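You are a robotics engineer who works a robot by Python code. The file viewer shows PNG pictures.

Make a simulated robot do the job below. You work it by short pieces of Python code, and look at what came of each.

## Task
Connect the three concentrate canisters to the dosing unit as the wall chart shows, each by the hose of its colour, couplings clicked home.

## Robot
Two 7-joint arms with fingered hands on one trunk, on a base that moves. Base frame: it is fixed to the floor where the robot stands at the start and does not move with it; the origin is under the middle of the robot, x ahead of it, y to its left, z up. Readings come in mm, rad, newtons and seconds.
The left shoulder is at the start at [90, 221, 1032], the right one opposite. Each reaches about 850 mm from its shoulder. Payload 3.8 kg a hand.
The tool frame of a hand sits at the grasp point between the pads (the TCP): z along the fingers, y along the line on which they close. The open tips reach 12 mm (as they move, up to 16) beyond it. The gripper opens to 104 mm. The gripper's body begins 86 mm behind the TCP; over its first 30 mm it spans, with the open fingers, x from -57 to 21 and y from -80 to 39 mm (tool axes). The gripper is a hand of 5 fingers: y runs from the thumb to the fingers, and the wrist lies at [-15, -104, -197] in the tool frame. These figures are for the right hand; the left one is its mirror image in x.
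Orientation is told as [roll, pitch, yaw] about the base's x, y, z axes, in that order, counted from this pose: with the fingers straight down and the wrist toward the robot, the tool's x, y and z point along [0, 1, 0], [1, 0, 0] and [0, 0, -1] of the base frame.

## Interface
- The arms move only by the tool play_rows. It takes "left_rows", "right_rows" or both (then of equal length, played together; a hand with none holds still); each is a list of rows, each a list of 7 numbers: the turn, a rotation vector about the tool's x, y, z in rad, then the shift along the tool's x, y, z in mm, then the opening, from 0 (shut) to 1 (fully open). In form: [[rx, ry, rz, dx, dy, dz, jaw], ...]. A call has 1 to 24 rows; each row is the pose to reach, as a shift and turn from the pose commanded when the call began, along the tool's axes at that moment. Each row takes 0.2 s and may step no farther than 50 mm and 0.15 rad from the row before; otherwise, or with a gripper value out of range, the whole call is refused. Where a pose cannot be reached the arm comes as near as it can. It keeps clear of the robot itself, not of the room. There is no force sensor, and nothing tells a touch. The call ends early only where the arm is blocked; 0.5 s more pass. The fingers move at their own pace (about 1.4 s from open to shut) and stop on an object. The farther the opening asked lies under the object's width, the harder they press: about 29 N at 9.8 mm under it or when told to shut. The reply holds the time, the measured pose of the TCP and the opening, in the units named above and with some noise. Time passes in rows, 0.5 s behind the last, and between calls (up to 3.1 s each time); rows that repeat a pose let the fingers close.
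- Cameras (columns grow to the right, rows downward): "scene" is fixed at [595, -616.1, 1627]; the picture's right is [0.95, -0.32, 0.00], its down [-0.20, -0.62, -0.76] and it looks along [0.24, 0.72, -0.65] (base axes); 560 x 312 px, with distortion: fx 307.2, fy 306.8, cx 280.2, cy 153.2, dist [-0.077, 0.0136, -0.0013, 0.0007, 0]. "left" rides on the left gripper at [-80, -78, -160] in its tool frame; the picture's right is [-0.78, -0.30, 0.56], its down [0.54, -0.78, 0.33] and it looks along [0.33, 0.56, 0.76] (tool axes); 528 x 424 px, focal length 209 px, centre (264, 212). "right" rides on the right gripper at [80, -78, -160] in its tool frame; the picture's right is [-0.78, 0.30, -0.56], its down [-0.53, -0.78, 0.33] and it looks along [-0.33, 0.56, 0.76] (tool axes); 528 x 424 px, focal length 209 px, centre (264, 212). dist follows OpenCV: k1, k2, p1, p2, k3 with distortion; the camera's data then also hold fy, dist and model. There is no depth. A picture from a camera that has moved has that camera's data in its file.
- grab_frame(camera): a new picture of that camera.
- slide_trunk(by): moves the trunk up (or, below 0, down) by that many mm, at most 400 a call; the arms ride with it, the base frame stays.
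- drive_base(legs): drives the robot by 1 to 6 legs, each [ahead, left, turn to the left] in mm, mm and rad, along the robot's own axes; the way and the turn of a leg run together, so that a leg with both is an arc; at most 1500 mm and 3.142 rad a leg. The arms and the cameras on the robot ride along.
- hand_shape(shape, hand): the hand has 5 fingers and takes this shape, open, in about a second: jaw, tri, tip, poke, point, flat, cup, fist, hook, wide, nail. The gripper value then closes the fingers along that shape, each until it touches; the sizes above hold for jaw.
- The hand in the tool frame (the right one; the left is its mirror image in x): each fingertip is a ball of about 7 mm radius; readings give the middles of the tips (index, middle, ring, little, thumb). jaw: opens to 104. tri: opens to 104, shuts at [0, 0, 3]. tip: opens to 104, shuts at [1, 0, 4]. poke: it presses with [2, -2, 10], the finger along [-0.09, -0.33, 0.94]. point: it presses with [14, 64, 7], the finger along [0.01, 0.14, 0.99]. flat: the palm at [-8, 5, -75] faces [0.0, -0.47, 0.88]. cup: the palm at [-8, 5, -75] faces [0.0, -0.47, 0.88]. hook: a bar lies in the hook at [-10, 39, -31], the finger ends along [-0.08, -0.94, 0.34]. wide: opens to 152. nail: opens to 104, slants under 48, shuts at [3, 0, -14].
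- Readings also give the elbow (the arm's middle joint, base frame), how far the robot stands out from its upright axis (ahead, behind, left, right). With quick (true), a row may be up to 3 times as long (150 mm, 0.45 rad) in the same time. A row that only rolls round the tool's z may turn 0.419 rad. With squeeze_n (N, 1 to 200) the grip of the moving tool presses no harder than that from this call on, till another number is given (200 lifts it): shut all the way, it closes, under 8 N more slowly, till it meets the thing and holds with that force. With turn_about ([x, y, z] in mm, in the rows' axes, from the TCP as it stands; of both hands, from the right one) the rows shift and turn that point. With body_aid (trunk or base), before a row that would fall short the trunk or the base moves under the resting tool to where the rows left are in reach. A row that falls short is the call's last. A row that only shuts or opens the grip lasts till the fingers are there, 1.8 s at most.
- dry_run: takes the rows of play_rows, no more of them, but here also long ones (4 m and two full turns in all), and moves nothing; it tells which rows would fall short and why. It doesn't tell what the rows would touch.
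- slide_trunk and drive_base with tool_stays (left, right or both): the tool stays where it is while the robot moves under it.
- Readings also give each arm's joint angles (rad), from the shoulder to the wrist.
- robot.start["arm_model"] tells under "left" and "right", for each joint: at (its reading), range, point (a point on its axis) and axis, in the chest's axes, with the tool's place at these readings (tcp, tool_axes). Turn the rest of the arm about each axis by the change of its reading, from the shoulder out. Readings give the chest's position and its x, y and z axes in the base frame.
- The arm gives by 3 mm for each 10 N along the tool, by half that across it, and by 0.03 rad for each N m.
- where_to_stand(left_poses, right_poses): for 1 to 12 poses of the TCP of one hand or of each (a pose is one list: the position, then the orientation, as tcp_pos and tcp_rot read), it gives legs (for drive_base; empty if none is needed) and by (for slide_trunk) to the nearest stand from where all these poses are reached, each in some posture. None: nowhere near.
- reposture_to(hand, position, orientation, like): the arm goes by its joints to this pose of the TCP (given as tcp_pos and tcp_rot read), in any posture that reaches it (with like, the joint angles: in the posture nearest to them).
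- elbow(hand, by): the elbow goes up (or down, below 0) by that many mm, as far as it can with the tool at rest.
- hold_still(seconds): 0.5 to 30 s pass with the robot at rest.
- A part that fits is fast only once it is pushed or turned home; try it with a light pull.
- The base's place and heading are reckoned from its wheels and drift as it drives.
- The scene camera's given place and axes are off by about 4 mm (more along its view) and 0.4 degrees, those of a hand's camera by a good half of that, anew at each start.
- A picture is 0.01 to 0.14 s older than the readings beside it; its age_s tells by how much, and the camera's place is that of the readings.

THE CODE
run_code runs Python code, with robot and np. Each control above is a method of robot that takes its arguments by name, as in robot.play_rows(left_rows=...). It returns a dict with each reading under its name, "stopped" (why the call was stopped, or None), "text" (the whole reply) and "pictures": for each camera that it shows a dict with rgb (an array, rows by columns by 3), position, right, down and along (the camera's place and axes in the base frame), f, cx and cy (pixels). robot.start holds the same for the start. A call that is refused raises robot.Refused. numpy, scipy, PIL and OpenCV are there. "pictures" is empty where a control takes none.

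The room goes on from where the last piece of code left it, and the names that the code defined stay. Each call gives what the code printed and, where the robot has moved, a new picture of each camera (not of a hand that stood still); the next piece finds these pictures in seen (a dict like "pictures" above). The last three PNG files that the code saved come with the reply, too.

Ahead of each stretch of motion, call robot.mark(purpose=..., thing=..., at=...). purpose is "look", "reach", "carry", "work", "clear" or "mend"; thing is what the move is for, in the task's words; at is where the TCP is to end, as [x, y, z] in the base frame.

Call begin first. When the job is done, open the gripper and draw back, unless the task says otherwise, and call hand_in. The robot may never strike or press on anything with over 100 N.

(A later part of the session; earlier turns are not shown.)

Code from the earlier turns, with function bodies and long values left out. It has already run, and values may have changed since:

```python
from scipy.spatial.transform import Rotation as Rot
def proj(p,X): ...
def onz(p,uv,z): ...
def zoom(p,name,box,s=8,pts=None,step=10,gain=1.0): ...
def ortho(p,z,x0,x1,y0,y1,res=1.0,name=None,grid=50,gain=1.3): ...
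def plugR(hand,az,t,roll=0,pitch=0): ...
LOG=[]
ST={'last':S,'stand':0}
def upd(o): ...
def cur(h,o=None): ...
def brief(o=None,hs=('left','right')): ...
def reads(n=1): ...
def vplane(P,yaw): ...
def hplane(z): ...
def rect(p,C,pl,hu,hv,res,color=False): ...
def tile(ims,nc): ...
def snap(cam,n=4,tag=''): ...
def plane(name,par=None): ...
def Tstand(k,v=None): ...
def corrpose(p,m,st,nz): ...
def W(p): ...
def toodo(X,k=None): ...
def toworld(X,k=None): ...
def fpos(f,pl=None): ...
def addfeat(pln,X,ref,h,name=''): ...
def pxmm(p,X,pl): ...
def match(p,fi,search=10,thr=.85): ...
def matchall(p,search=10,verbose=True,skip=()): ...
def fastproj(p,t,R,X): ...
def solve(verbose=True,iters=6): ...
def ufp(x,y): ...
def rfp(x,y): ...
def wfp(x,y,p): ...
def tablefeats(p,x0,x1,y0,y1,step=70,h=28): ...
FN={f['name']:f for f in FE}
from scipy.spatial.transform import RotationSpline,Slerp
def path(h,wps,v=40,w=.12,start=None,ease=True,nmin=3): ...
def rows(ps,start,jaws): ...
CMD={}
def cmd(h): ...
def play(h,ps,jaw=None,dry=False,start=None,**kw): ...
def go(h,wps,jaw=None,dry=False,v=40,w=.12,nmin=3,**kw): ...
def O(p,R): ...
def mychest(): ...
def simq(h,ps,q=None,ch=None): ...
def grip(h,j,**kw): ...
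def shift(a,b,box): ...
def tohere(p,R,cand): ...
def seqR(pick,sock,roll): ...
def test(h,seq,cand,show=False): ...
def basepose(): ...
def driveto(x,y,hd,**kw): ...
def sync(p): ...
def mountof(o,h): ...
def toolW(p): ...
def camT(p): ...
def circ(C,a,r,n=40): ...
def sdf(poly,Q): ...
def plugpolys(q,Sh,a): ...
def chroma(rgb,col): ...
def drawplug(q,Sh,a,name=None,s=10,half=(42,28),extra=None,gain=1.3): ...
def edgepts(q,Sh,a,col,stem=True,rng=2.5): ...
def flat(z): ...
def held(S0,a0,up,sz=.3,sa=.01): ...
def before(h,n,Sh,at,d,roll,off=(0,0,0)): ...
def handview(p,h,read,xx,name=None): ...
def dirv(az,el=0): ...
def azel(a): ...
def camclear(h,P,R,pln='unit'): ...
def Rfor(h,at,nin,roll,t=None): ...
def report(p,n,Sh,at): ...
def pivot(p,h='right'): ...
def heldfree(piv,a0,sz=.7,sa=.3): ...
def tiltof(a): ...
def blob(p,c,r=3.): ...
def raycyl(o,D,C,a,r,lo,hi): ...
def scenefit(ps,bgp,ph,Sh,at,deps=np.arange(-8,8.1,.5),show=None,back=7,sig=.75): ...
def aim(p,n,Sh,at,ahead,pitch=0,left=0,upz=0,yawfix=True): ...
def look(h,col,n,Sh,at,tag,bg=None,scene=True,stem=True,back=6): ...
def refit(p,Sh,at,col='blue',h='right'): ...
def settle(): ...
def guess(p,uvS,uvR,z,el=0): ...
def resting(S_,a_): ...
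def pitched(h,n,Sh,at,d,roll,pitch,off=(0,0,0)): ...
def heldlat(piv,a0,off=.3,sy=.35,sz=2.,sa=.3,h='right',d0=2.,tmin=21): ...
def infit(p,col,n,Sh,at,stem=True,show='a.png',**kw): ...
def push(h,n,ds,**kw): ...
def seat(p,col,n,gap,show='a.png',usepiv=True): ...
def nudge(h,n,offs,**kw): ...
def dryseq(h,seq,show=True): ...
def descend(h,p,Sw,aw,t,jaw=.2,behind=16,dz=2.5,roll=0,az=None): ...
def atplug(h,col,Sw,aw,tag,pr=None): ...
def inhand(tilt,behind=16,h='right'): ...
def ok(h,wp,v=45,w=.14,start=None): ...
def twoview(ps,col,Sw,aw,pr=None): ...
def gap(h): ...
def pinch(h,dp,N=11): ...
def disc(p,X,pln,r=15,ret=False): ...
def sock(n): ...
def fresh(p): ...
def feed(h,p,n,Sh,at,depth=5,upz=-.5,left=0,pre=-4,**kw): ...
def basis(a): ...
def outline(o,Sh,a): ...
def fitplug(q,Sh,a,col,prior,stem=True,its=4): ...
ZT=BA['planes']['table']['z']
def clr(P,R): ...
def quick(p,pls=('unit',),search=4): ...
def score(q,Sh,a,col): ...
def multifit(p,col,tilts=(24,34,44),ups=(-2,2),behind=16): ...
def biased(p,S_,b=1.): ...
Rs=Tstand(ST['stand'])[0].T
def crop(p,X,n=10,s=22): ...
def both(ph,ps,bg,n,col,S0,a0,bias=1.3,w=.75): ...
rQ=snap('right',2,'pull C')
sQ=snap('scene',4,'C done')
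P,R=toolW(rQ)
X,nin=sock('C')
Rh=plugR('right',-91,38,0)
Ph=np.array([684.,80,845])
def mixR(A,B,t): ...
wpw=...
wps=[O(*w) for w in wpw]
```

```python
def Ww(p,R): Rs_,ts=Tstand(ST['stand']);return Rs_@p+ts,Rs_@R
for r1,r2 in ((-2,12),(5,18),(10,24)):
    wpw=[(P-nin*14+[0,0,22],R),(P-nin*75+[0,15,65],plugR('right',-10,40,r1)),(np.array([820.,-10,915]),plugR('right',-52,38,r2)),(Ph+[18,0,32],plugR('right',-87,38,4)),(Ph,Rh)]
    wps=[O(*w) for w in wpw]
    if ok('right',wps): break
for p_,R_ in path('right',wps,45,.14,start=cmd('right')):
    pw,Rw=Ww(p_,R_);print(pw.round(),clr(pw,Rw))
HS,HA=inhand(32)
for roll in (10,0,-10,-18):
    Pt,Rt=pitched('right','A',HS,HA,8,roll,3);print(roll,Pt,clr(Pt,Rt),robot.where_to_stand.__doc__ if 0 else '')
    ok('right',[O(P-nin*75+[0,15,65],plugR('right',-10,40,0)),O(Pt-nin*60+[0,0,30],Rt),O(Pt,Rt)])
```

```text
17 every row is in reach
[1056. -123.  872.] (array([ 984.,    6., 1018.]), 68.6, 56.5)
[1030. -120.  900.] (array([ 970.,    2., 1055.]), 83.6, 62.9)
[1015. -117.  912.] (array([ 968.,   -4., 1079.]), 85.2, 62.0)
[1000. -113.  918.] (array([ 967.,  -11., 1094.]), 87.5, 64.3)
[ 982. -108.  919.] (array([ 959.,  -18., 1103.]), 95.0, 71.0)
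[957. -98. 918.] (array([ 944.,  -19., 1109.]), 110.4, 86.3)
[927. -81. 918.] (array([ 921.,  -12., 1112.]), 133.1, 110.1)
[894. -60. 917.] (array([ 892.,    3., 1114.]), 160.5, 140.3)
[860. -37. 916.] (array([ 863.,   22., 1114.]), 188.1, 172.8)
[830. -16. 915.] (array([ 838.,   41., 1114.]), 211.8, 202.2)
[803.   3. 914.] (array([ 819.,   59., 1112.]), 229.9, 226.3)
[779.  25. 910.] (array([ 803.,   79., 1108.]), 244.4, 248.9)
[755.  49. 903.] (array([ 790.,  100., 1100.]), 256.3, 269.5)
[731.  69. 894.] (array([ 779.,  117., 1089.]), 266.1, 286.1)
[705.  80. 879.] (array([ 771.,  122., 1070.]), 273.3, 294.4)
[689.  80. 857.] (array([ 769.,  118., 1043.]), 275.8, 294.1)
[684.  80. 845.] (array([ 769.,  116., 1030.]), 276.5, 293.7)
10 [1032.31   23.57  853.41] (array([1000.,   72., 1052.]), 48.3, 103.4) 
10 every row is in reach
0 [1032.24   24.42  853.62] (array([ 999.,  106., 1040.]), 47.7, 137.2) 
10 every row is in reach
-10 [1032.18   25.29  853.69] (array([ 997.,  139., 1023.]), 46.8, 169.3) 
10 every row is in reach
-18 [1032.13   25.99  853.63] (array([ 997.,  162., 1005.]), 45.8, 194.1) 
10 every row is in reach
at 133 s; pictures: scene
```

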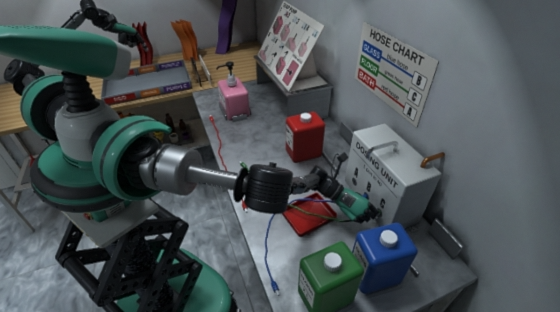

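```python
CMD['right']=O(*toolW(rQ));CMD['right']=(cur('right')[0]-0.7*Rs@nin,cur('right')[1])
nudge('right','C',[(-1.8,0,0)])
rR=snap('right',1,'pull C');quick(rR);seat(rR,'green','C',0,show='b.png')
robot.mark(purpose='clear',thing='green hose coupling in socket C',at=[float(x) for x in wps[0][0]])
grip('right',.26)
robot.mark(purpose='reach',thing='red hose coupling',at=[float(x) for x in wps[-1][0]])
go('right',wps,jaw=.24,v=45,w=.14)
rS=snap('right',3,'hover red');matchall(rS,6);solve(False,iters=3)
zoom(rS,'a.png',(160,190,330,320),s=6,gain=1.3,pts=[proj(W(rS),[684,60,808])])
```

```text
right at [1069.2 -112.1  852.3] err [ 2.19  0.58 -0.6 ] rot err mrad [-0.13  0.94  1.69] w 8.6 elbow [710.1, -168.2, 1146.8]
give along 2.2 left 0.4 up -0.6 [1.0, 10.0, 2.9] [1.9, -11.1, 2.3] chest [292.6, 131.6, 1167.9] t 133.5
quick 4 med px 0.08 [ 0.92 -0.2   0.75  0.48  0.75 -0.5 ]
gap to face 0.57, left -0.11 up 0.04 axis off [-5.54 -0.02] pinch: ahead -12.9 left 2.0 up 1.9
right w 26.3 tips [[0.2, 21.5, 3.6], [-9.2, -3.1, -50.7], [-25.3, -6.3, -57.8], [-37.0, -7.9, -62.7], [0.3, -21.9, 2.6]] err [ 0.59  0.78 -0.2 ] t 135.0
right at [687.1  87.  845.9] err [0.77 0.78 0.9 ] rot err mrad [ 2.25  1.98 -1.12] w 24.5 elbow [745.9, -71.3, 1144.1]
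98 right hover red {}
at 139 s; pictures: scene, right, b.png, a.png
```

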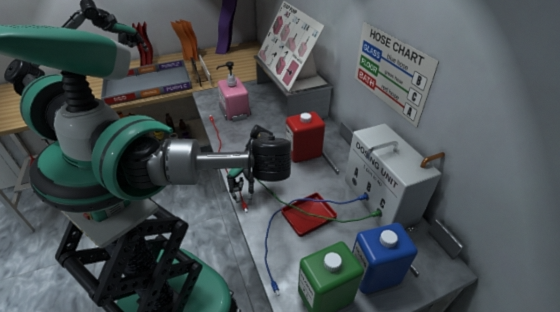

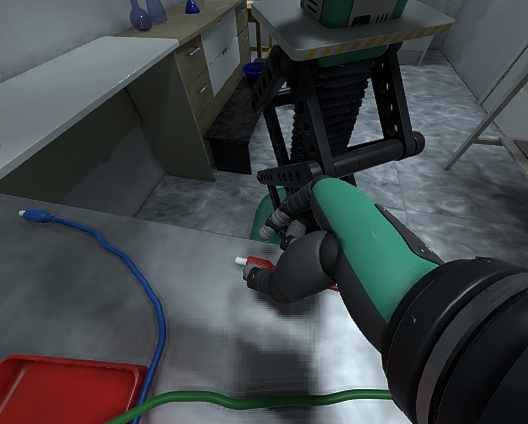

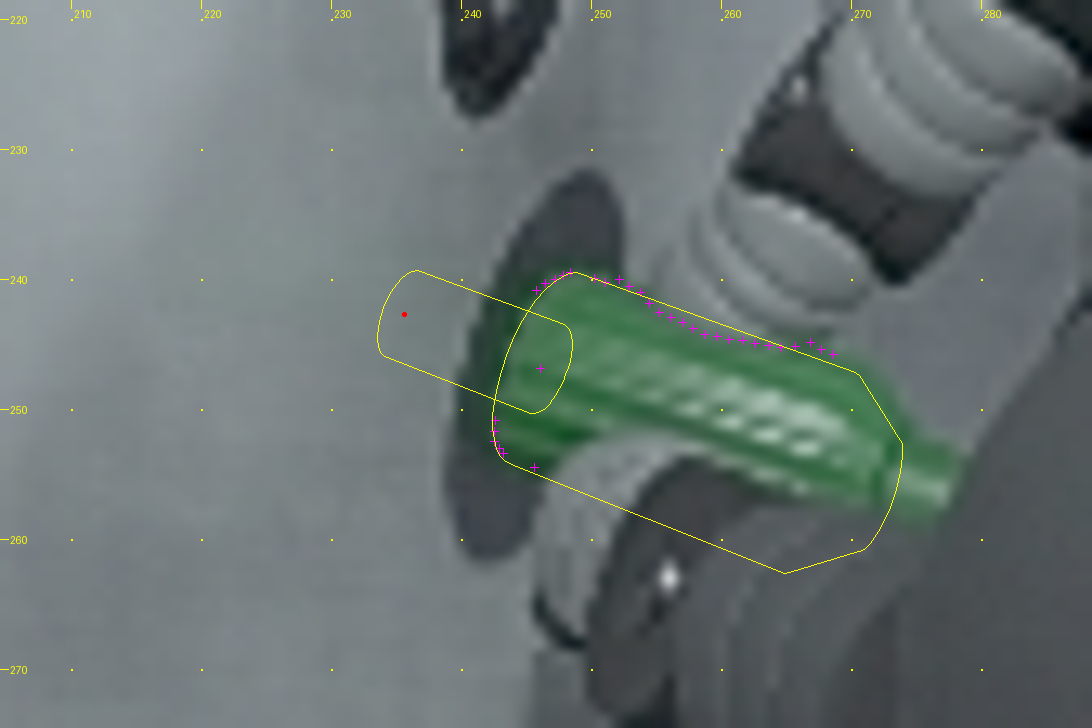

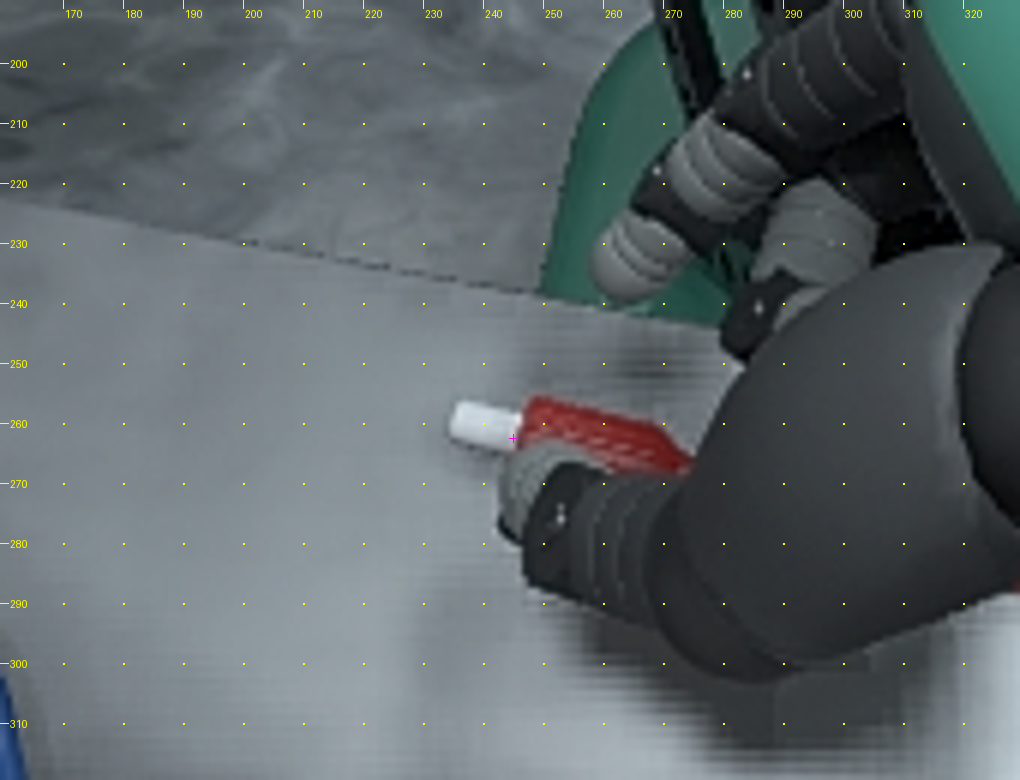

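```python
A0,a0=guess(rS,(247,261.5),(268,266),ZT+7.5)
Sw,aw,E=fitplug(W(rS),A0,a0,'red',flat(ZT+7.5),its=5);print(Sw,azel(aw));drawplug(W(rS),Sw,aw,'b.png',s=10,extra=E,gain=1.5)
assert np.linalg.norm(Sw-[684,60,808])<8 and abs(azel(aw)[0]+91)<12
robot.mark(purpose='reach',thing='red hose coupling',at=[float(x) for x in O(Sw-16*aw,np.eye(3))[0]])
tgt,Rp=descend('right',rS,Sw,aw,39,jaw=.2,behind=16.5,dz=1.3)
rT,Sw,aw=atplug('right','red',Sw,aw,'at red')
```

```text
[682.95  61.86 808.08] [-89.49   0.  ]
right at [685.3  89.7 812.5] err [0.8 2.4 0.7] rot err mrad [-1.3  -1.02 -0.26] w 19.0 elbow [745.3, -51.8, 1119.9]
plug [682.58  62.85 808.08] [-89.7   0. ] pinch behind 17.1 left -1.1 up 0.5 tilt,yaw [39.   0.1] [-0.2, 18.3, 4.2] [0.2, -17.2, 2.9]
at 140 s; pictures: scene, right, b.png, a.png
```

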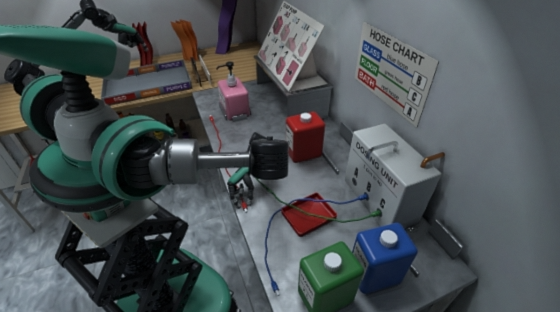

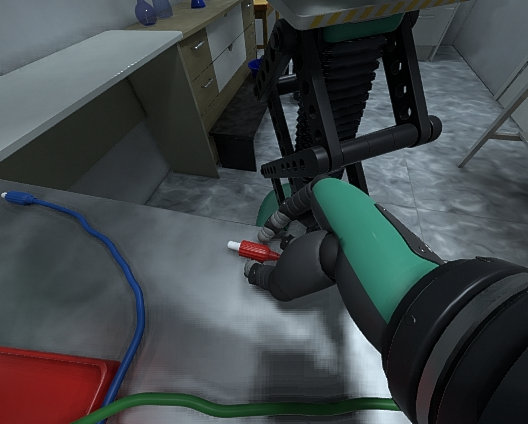

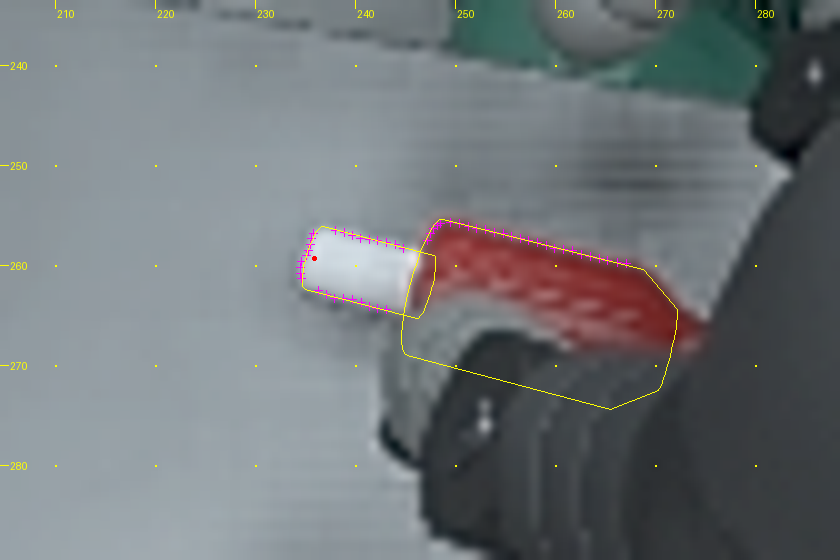

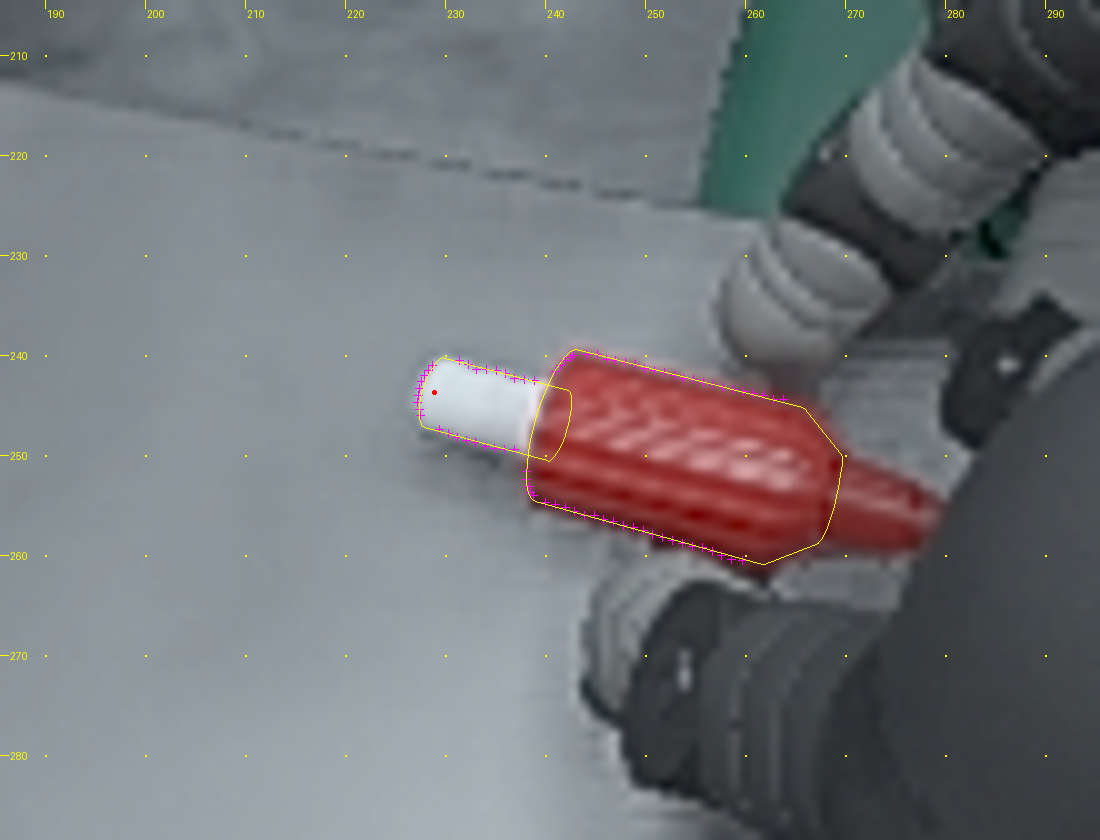

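```python
sT=snap('scene',4,'bg A');sync(rT);P,R=toolW(rT)
HS,HA=inhand(34,17);Pt,Rt=pitched('right','A',HS,HA,8,-6,3);X,nin=sock('A')
dp=np.array([.9,-.3,.4])
for r1,r2 in ((3,6),(6,10),(8,14),(12,20)):
    wpw=[(P+dp+[1,-1,14],R),(np.array([735.,55,865]),plugR('right',-74,38,r1)),(np.array([845.,22,880]),plugR('right',-40,38,r2)),(np.array([965.,21,866]),plugR('right',-4,37,-3)),(Pt,Rt)]
    wps=[O(*w) for w in wpw]
    if ok('right',wps,v=36): print(r1,r2);break
ps=path('right',wps,36,.14,start=cmd('right'))
for p_,R_ in ps:
    pw,Rw=Ww(p_,R_);print(pw.round(),clr(pw,Rw),(pw+Rw@[-15,-104,-197]).round())
```

```text
16 every row is in reach
3 6
[684.  80. 828.] (array([ 768.,  122., 1012.]), 276.6, 298.2) [787. 217. 971.]
[705.  69. 851.] (array([ 781.,  117., 1037.]), 264.0, 283.4) [792. 214. 997.]
[728.  58. 863.] (array([ 793.,  113., 1051.]), 252.4, 271.1) [ 792.  210. 1013.]
[748.  50. 868.] (array([ 801.,  110., 1058.]), 244.8, 263.1) [ 788.  207. 1021.]
[769.  41. 873.] (array([ 811.,  105., 1065.]), 235.0, 251.9) [ 787.  200. 1028.]
[794.  32. 877.] (array([ 825.,   99., 1070.]), 221.8, 237.1) [ 789.  190. 1034.]
[821.  25. 879.] (array([ 841.,   94., 1073.]), 205.6, 221.4) [ 794.  181. 1036.]
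[846.  22. 880.] (array([ 858.,   96., 1073.]), 188.7, 208.7) [ 800.  175. 1036.]
[868.  22. 879.] (array([ 873.,  100., 1070.]), 173.8, 200.3) [ 805.  170. 1033.]
[889.  22. 877.] (array([ 886.,  104., 1066.]), 160.4, 193.7) [ 809.  165. 1029.]
[910.  21. 874.] (array([ 899.,  109., 1061.]), 146.8, 187.8) [ 815.  158. 1023.]
[934.  21. 871.] (array([ 915.,  113., 1055.]), 130.8, 180.9) [ 824.  150. 1017.]
[965.  21. 866.] (array([ 937.,  117., 1047.]), 108.2, 171.3) [ 843.  141. 1009.]
[998.  22. 860.] (array([ 963.,  121., 1038.]), 81.8, 162.8) [ 867.  138. 1000.]
[1021.   24.  856.] (array([ 982.,  124., 1032.]), 62.9, 159.1) [886. 136. 993.]
[1031.   25.  854.] (array([ 990.,  125., 1029.]), 54.8, 158.0) [894. 136. 990.]
at 140 s; pictures: scene
```

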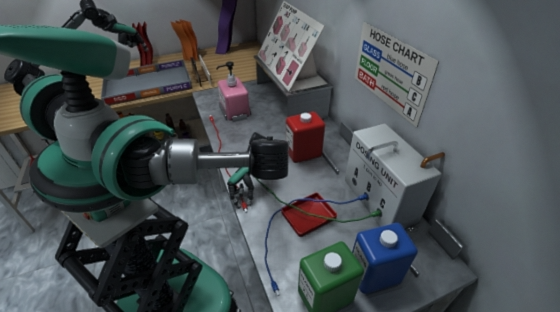

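```python
def twocam(h,n,col,bg,tag,pls=('unit',),bias=1.3,w=.75,behind=16.5):
    ph=snap(h,1,tag);ps=snap('scene',1,tag);quick(ph,pls)
    sc,S_,a_=multifit(ph,col,tilts=(22,32,42),ups=(0,),behind=behind);S_,a_=infit(ph,col,n,S_,a_,show=None,sa=.12)
    H2=scenefit(ps,bg,ph,S_,a_,deps=np.arange(-6,7.1,1.),back=2);H2=biased(ph,H2,-bias);H=S_+w*(H2-S_);report(ph,n,H,a_);return ph,ps,sc,H,a_
wpw[1]=(np.array([735.,62,865]),wpw[1][1]);wpw[2]=(np.array([845.,38,880]),wpw[2][1]);wpw[3]=(np.array([965.,26,866]),wpw[3][1]);wps=[O(*w) for w in wpw]
assert ok('right',wps,v=36)
robot.mark(purpose='reach',thing='red hose coupling',at=[float(x) for x in O(P+dp,R)[0]])
pinch('right',Rs@dp,8.5)
robot.mark(purpose='carry',thing='red hose coupling to socket A',at=[float(x) for x in wps[-1][0]])
if gap('right')>22:
    p0=cmd('right');ps=[(p0[0]+[0,0,5],p0[1])]+path('right',wps,36,.14,start=p0)
    play('right',ps)
    if gap('right')>20:
        rU,sU,sc,H1,A1=twocam('right','A','red',sT,'before A')
        if sc>9:
            feed('right',rU,'A',H1,A1,depth=3.5,upz=-.4,pre=-3)
            rV=snap('right',2,'in A');quick(rV);seat(rV,'red','A',11)
        drawplug(camT(rU),H1,A1,'b.png',s=10,extra=np.array([proj(W(rU),sock('A')[0])]),gain=1.6)
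print(ST['last']['right_fingertips'])
```

```text
16 every row is in reach
right at [685.1  88.  812.5] err [-0.06 -0.1   0.72] rot err mrad [-0.5  -2.94 -0.2 ] w 16.6 elbow [745.3, -51.8, 1119.9]
gap 27.3
right at [1036.    34.5  852.2] err [ 2.12  0.64 -1.34] rot err mrad [0.43 2.08 1.15] w 14.3 elbow [741.1, -90.0, 1158.7]
quick 2 med px 0.15 [ 1.21  0.35  0.69 -0.31  0.61  0.17]
scores [(np.float64(22.3), 23), (np.float64(22.3), 23), (np.float64(22.3), 23)]
in hand [15.23  0.15 12.59] tilt,yaw [22.9  1.7] pinch behind shoulder 17.4 balls above axis 3.2 lat -0.2 gap 27.7
tip: ahead -6.83 left -0.03 up 5.31 axis az,el off [-0.56 14.05]
scene fit: toward camera -2.03 mm, rms 5.5 [17.3 11.1  5.5 11.4 18.4 22.3]
tip: ahead -6.16 left -1.23 up 3.23 axis az,el off [-0.56 14.05]
right at [1044.4   35.5  857.6] err [-1.25 -0.86  0.42] rot err mrad [-1.48 -1.51 -0.84] w 0.0 elbow [746.4, -75.5, 1165.4]
quick: few features 0
gap to face 11.00, left -0.53 up 0.00 axis off [ 2.74 -0.  ] pinch: ahead -25.2 left -0.4 up 5.3
[[1.9, 6.4, 5.2], [-9.1, -3.1, -53.8], [-24.4, -6.1, -61.7], [-35.6, -7.1, -68.4], [0.3, -3.8, 2.9]]
at 148 s; pictures: scene, right, a.png, b.png
```

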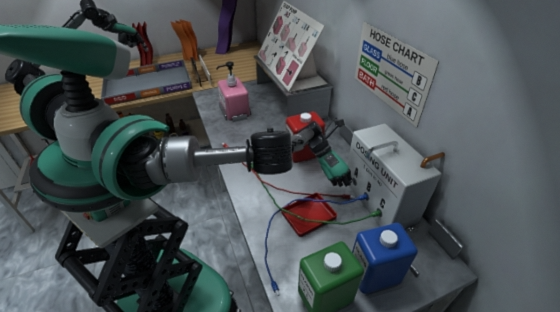

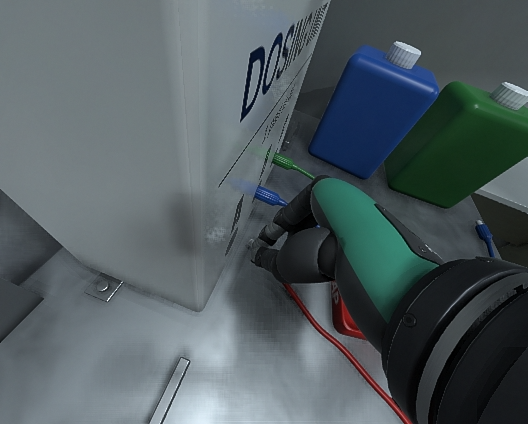

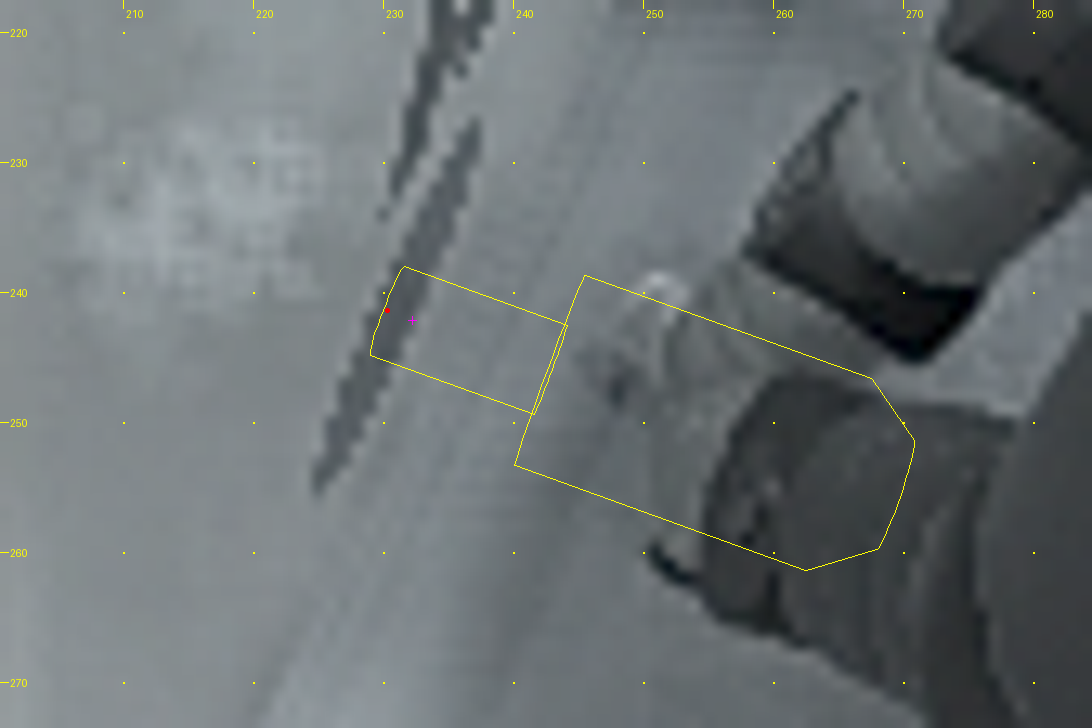

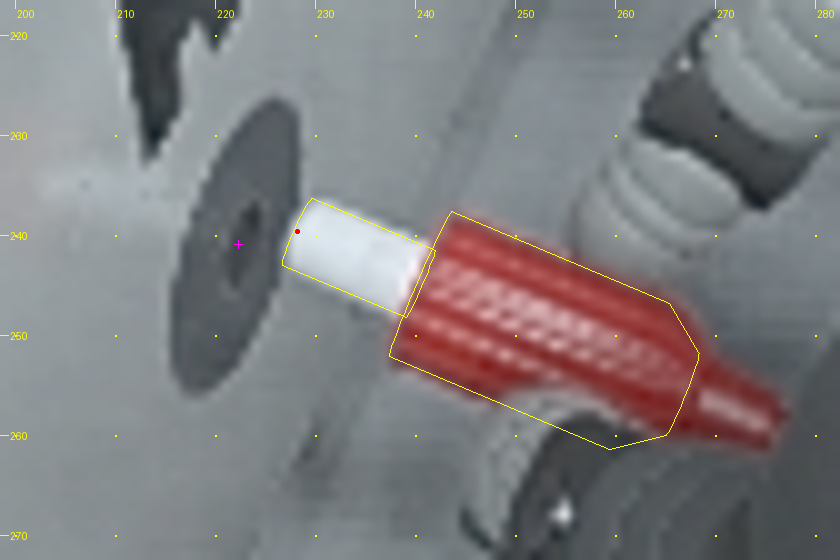

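```python
sV=snap('scene',6,'red fell');rV=snap('right',3,'red fell');matchall(rV,5);solve(False,iters=3)
zoom(sV,'a.png',(220,130,400,250),s=6,step=20,gain=1.3)
ortho(W(sV),808,620,1100,-350,750,res=1.0,name='b.png',grid=50)
zoom(rV,'c.png',(200,190,330,320),s=8,gain=1.5)
P,R=toolW(rV);print(P,R,clr(P,R),onz(W(rV),(251,240),808),onz(W(rV),(288,287),806))
```

```text
105 right red fell {'unit': 1}
[1043.08   27.1   858.03] [[ 0.91  0.09  0.41]
 [ 0.13 -0.99 -0.05]
 [ 0.4   0.1  -0.91]] (array([1041.,  130., 1037.]), 3.5, 155.5) [1058.77   -8.48  808.  ] [997.49  24.64 806.  ]
at 148 s; pictures: a.png, b.png, c.png
```

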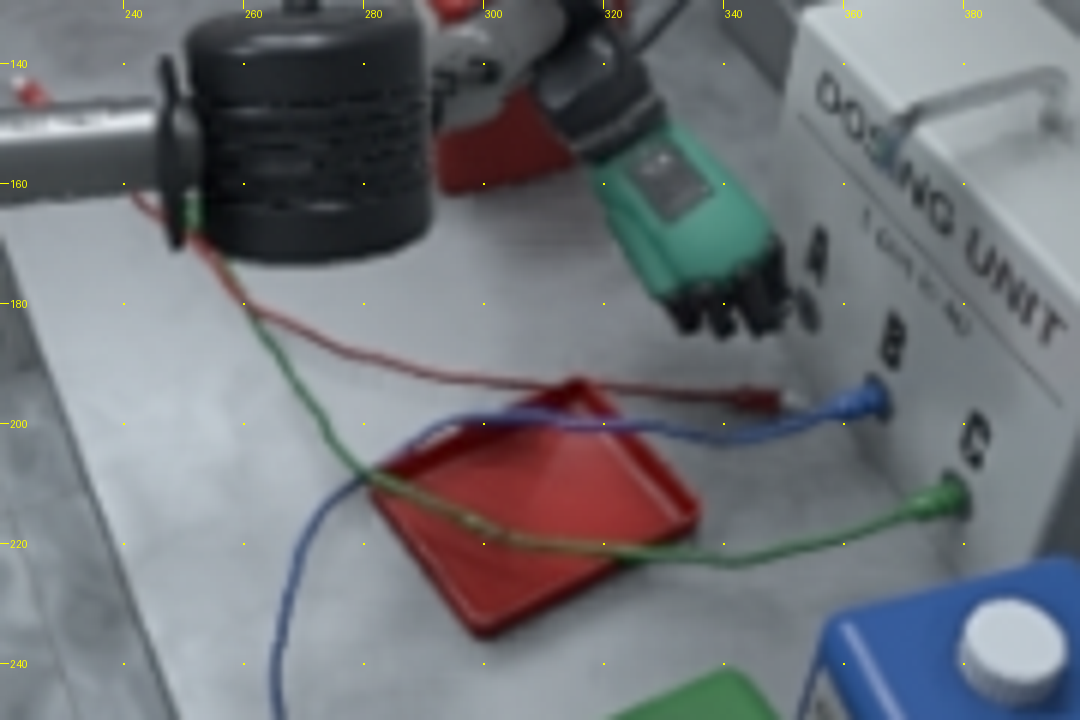

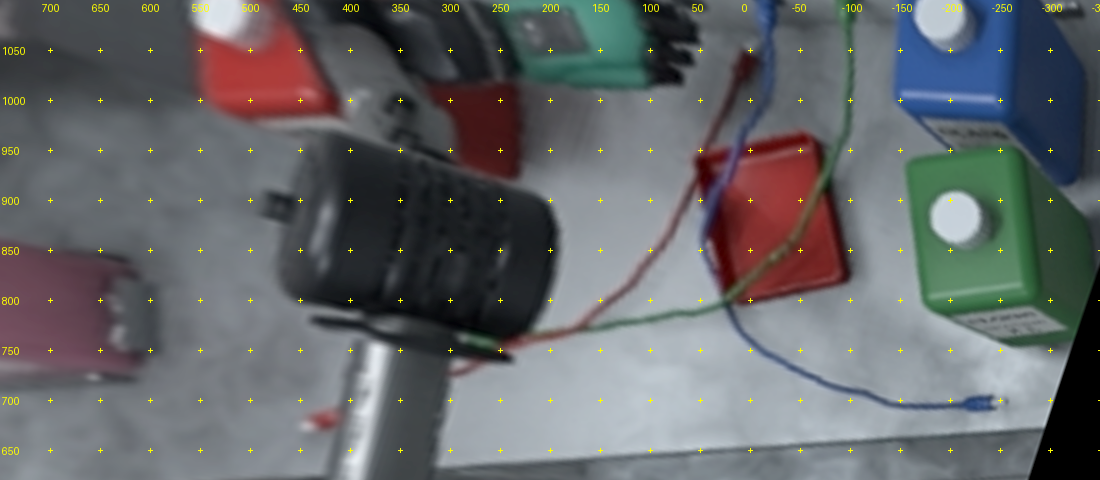

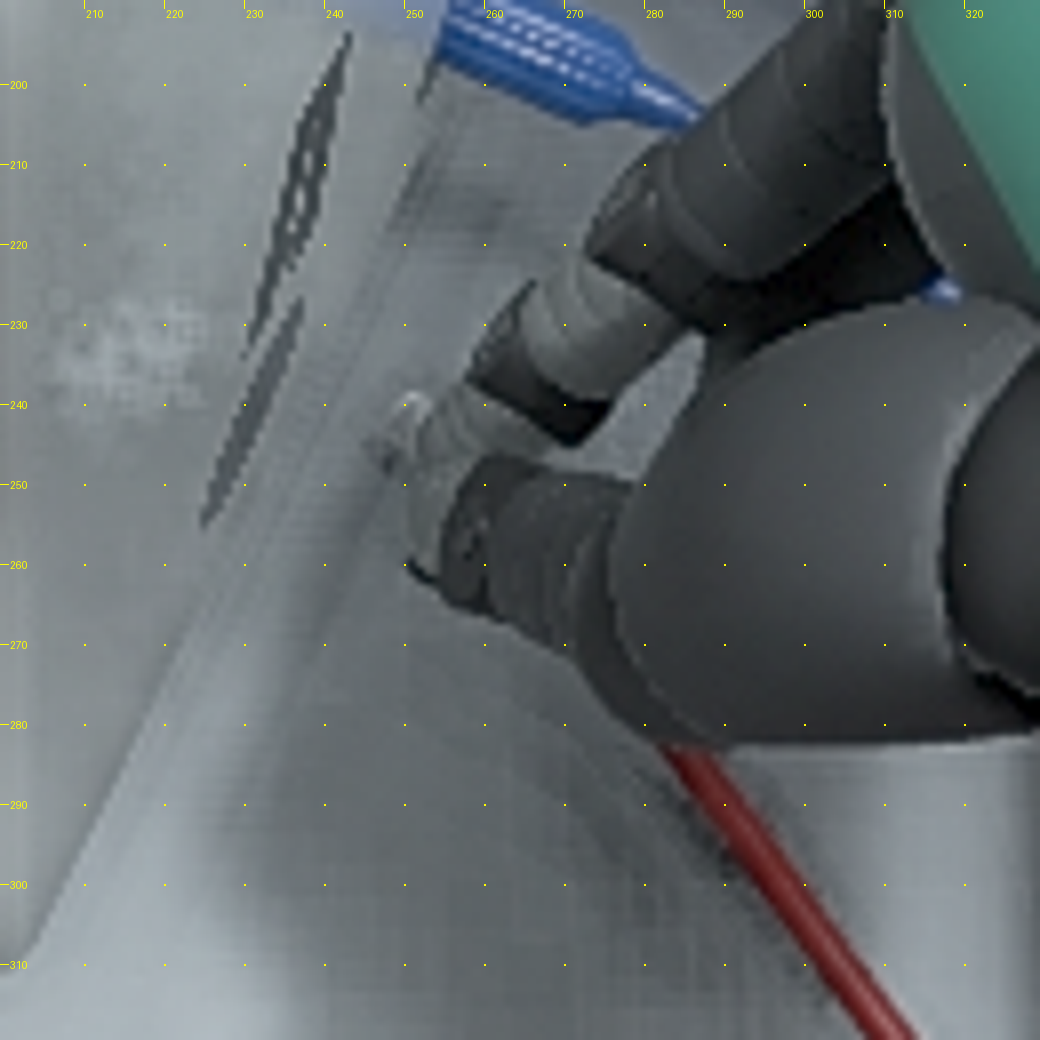

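```python
sync(rV);Rh=plugR('right',-21,39,0);Ph=np.array([1028.,3,831])
wps=[O(P+[-10,-6,-3],mixR(R,Rh,.55)),O(Ph,Rh)]
assert ok('right',wps,v=14,w=.11)
for p_,R_ in path('right',wps,14,.11,start=cmd('right')): print(Ww(p_,R_)[0].round(),clr(*Ww(p_,R_)))
robot.mark(purpose='mend',thing='red hose coupling',at=[float(x) for x in wps[-1][0]])
go('right',wps,jaw=.24,v=14,w=.11)
rW=snap('right',3,'hover red2');matchall(rW,5);solve(False,iters=3)
zoom(rW,'a.png',(190,200,310,300),s=8,gain=1.4,pts=[proj(W(rW),[1046,-4,808])])
```

```text
7 every row is in reach
[1041.   27.  858.] (array([1039.,  129., 1038.]), 6.0, 154.2)
[1037.   25.  857.] (array([1034.,  125., 1038.]), 11.0, 150.5)
[1034.   22.  856.] (array([1030.,  120., 1038.]), 15.6, 145.9)
[1031.   18.  852.] (array([1026.,  114., 1034.]), 20.1, 139.9)
[1029.   10.  842.] (array([1022.,  105., 1025.]), 24.1, 131.7)
[1028.    5.  834.] (array([1021.,   99., 1018.]), 26.4, 126.7)
[1028.    3.  831.] (array([1020.,   96., 1015.]), 27.3, 124.7)
right at [1030.2   11.1  830. ] err [-0.76 -0.92 -1.  ] rot err mrad [-5.73  1.81 -0.77] w 25.1 elbow [747.6, -48.6, 1138.1]
106 right hover red2 {'unit': 1}
at 150 s; pictures: scene, right, a.png
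```

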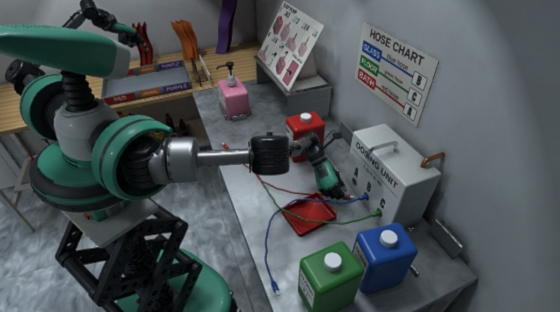

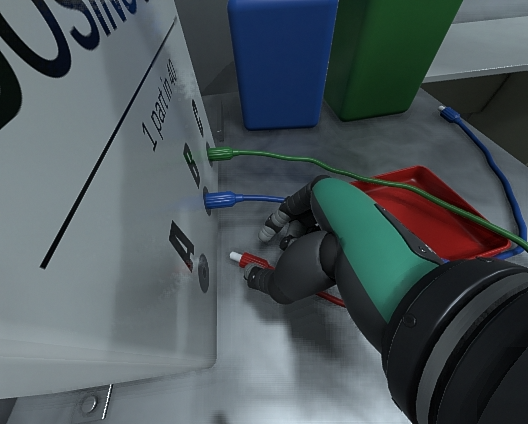

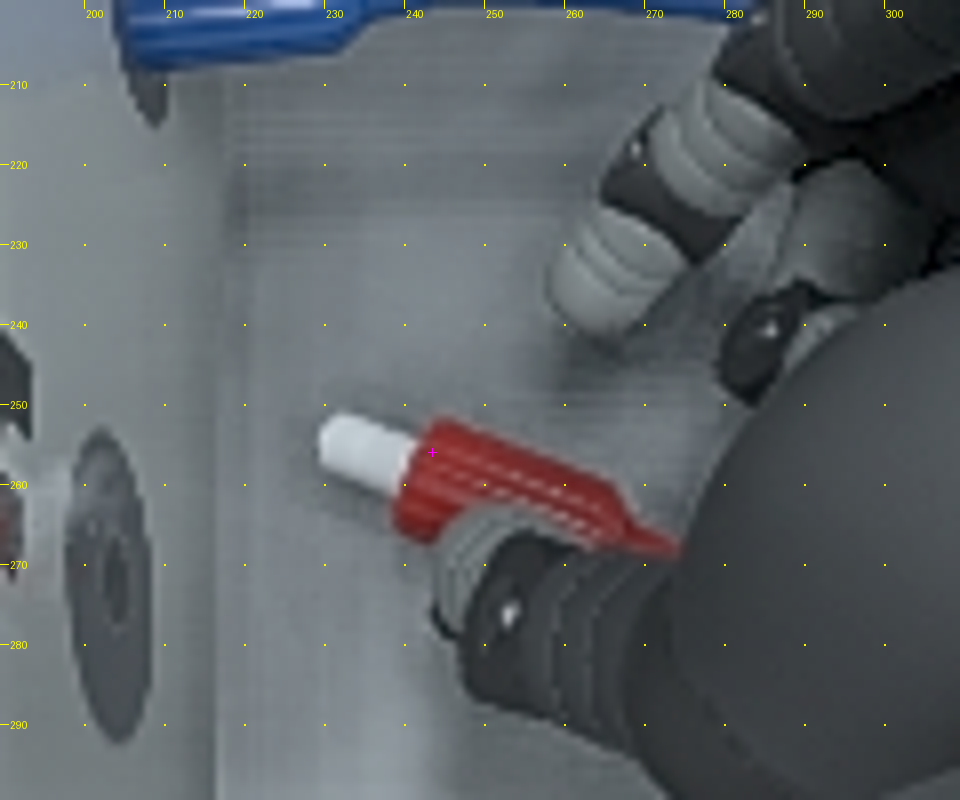

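```python
A0,a0=guess(rW,(242,259.5),(264,266),ZT+7.5)
S1,a1,E=fitplug(W(rW),A0,a0,'red',resting,its=5);print('free pitch',S1,azel(a1),score(W(rW),S1,a1,'red'))
Sw,aw,E=fitplug(W(rW),A0,a0,'red',flat(ZT+7.5),its=5);print(Sw,azel(aw),score(W(rW),Sw,aw,'red'));drawplug(W(rW),Sw,aw,'b.png',s=10,extra=E,gain=1.5)
assert np.linalg.norm(Sw-[1046,-4,808])<8 and abs(azel(aw)[0]+21)<14
robot.mark(purpose='mend',thing='red hose coupling',at=[float(x) for x in O(Sw-16*aw,np.eye(3))[0]])
sync(rW);bl=np.array([.6,-.6,3.6]);Rp=plugR('right',azel(aw)[0],39,0);tgt=Sw-16.5*aw-Rp@bl+[0,0,1.]
go('right',[O(tgt+[0,0,11],Rp),O(tgt,Rp)],v=10,jaw=.2)
rX,Sw,aw=atplug('right','red',Sw,aw,'at red2')
S1,a1,E=fitplug(W(rX),Sw,aw,'red',resting,its=5);print('free pitch',S1,azel(a1))
```

```text
free pitch [1047.57   -1.15  808.06] [-25.46   4.25] 19.9921915682714
[1047.42   -1.05  808.08] [-27.02   0.  ] 19.954488149818697
right at [1032.6   16.7  812.3] err [-0.17  0.54  0.8 ] rot err mrad [ 2.99 -0.73  0.4 ] w 22.4 elbow [747.4, -21.7, 1117.2]
plug [1047.18   -1.11  808.08] [-27.67   0.  ] pinch behind 16.8 left 0.3 up 1.5 tilt,yaw [39.   0.7] [0.3, 17.3, 3.8] [0.4, -18.1, 3.8]
free pitch [1047.27   -1.16  808.07] [-26.55   3.07]
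at 151 s; pictures: scene, right, b.png, a.png
```

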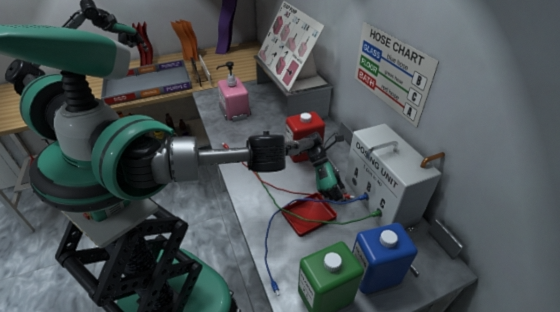

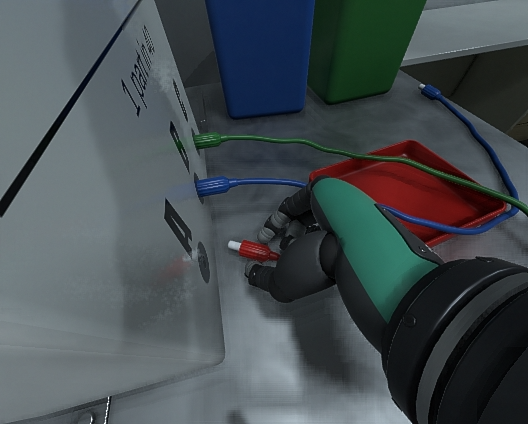

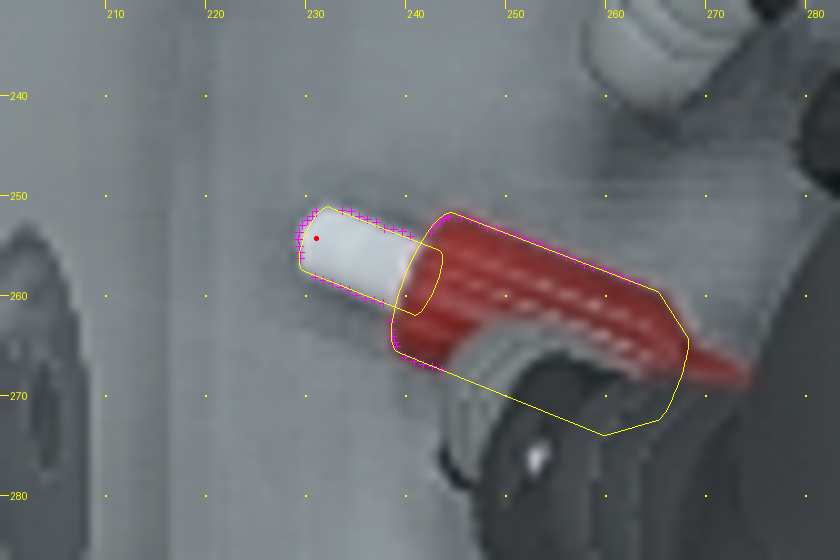

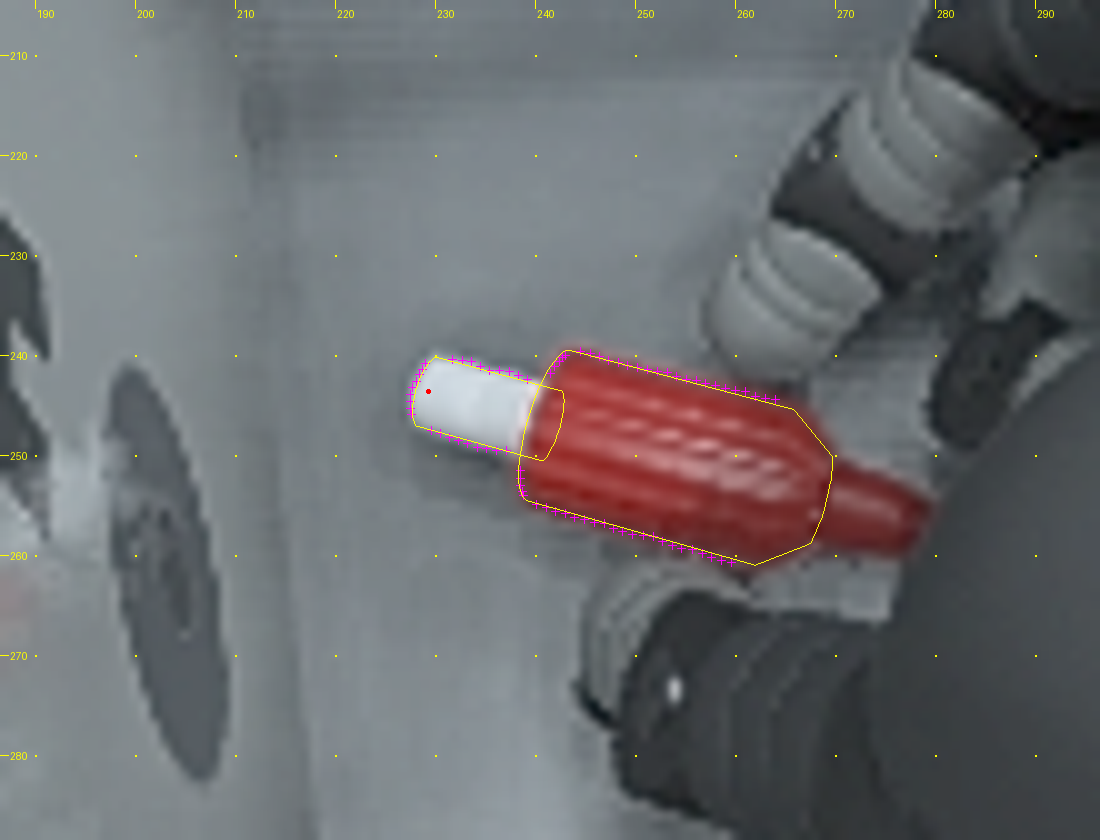

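```python
matchall(rU,4);solve(False,iters=3)
for nm,src,h in (('A2','A',18),('lA2','lA',20),('1p2','1p',18),('lB2','lB',20)): addfeat('unit',fpos(FN[src]),rU,h,nm)
sync(rX);P,R=toolW(rX);HS,HA=inhand(35,16.8);Pt,Rt=pitched('right','A',HS,HA,7,-12,2)
dp=np.array([0,0,-1.2])
wps=[O(P+dp+[-.5,2,12],mixR(R,Rt,.2)),O(Pt,Rt)]
assert ok('right',wps,v=16,w=.13)
robot.mark(purpose='mend',thing='red hose coupling',at=[float(x) for x in O(P+dp,R)[0]])
pinch('right',Rs@dp,7.5)
robot.mark(purpose='carry',thing='red hose coupling to socket A',at=[float(x) for x in wps[-1][0]])
if gap('right')>22:
    go('right',wps,v=16,w=.13)
    if gap('right')>20:
        rU,sU,sc,H1,A1=twocam('right','A','red',sT,'before A')
        if sc>9:
            feed('right',rU,'A',H1,A1,depth=4,upz=-.5,pre=-3)
            rV=snap('right',2,'in A');quick(rV);seat(rV,'red','A',11)
        drawplug(camT(rU),H1,A1,'b.png',s=10,extra=np.array([proj(W(rU),sock('A')[0])]),gain=1.6)
print(ST['last']['right_fingertips'])
```

```text
101 right before A {'unit': 6}
6 every row is in reach
right at [1032.4   17.   811.8] err [-0.21  0.2   0.76] rot err mrad [3.67 0.1  1.33] w 15.5 elbow [747.4, -21.7, 1117.2]
gap 26.700000000000003
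right at [1035.9   35.1  852.5] err [ 0.68  0.79 -1.33] rot err mrad [ 7.13  2.97 -1.67] w 16.4 elbow [743.0, -72.6, 1160.5]
quick 12 med px 0.10 [-0.06  0.16  0.04 -1.81  0.14  0.97]
scores [(np.float64(22.6), 21), (np.float64(9.8), 23), (np.float64(9.6), 25)]
in hand [15.56  2.53 10.98] tilt,yaw [21.   7.8] pinch behind shoulder 16.6 balls above axis 2.7 lat -0.2 gap 27.9
tip: ahead -7.86 left -3.15 up 8.59 axis az,el off [-5.17 17.06]
scene fit: toward camera -2.85 mm, rms 7.7 [18.6 10.2  9.1 17.6 24.3]
tip: ahead -7.04 left -4.95 up 6.18 axis az,el off [-5.17 17.06]
right at [1045.4   38.3  855.7] err [-1.07  0.87 -0.48] rot err mrad [-3.44 -5.67 -3.01] w 16.4 elbow [746.6, -70.5, 1165.7]
quick 2 med px 0.10 [ 0.43 -0.18  1.43  0.04  0.36  0.05]
gap to face 12.19, left -0.08 up -2.59 axis off [ 0.36 11.89] pinch: ahead -26.0 left 1.4 up 4.3
[[0.6, 12.2, 3.2], [-9.2, -3.6, -53.8], [-25.3, -5.1, -61.6], [-36.1, -5.7, -68.9], [0.7, -10.3, 2.2]]
at 157 s; pictures: scene, right, a.png, b.png
```

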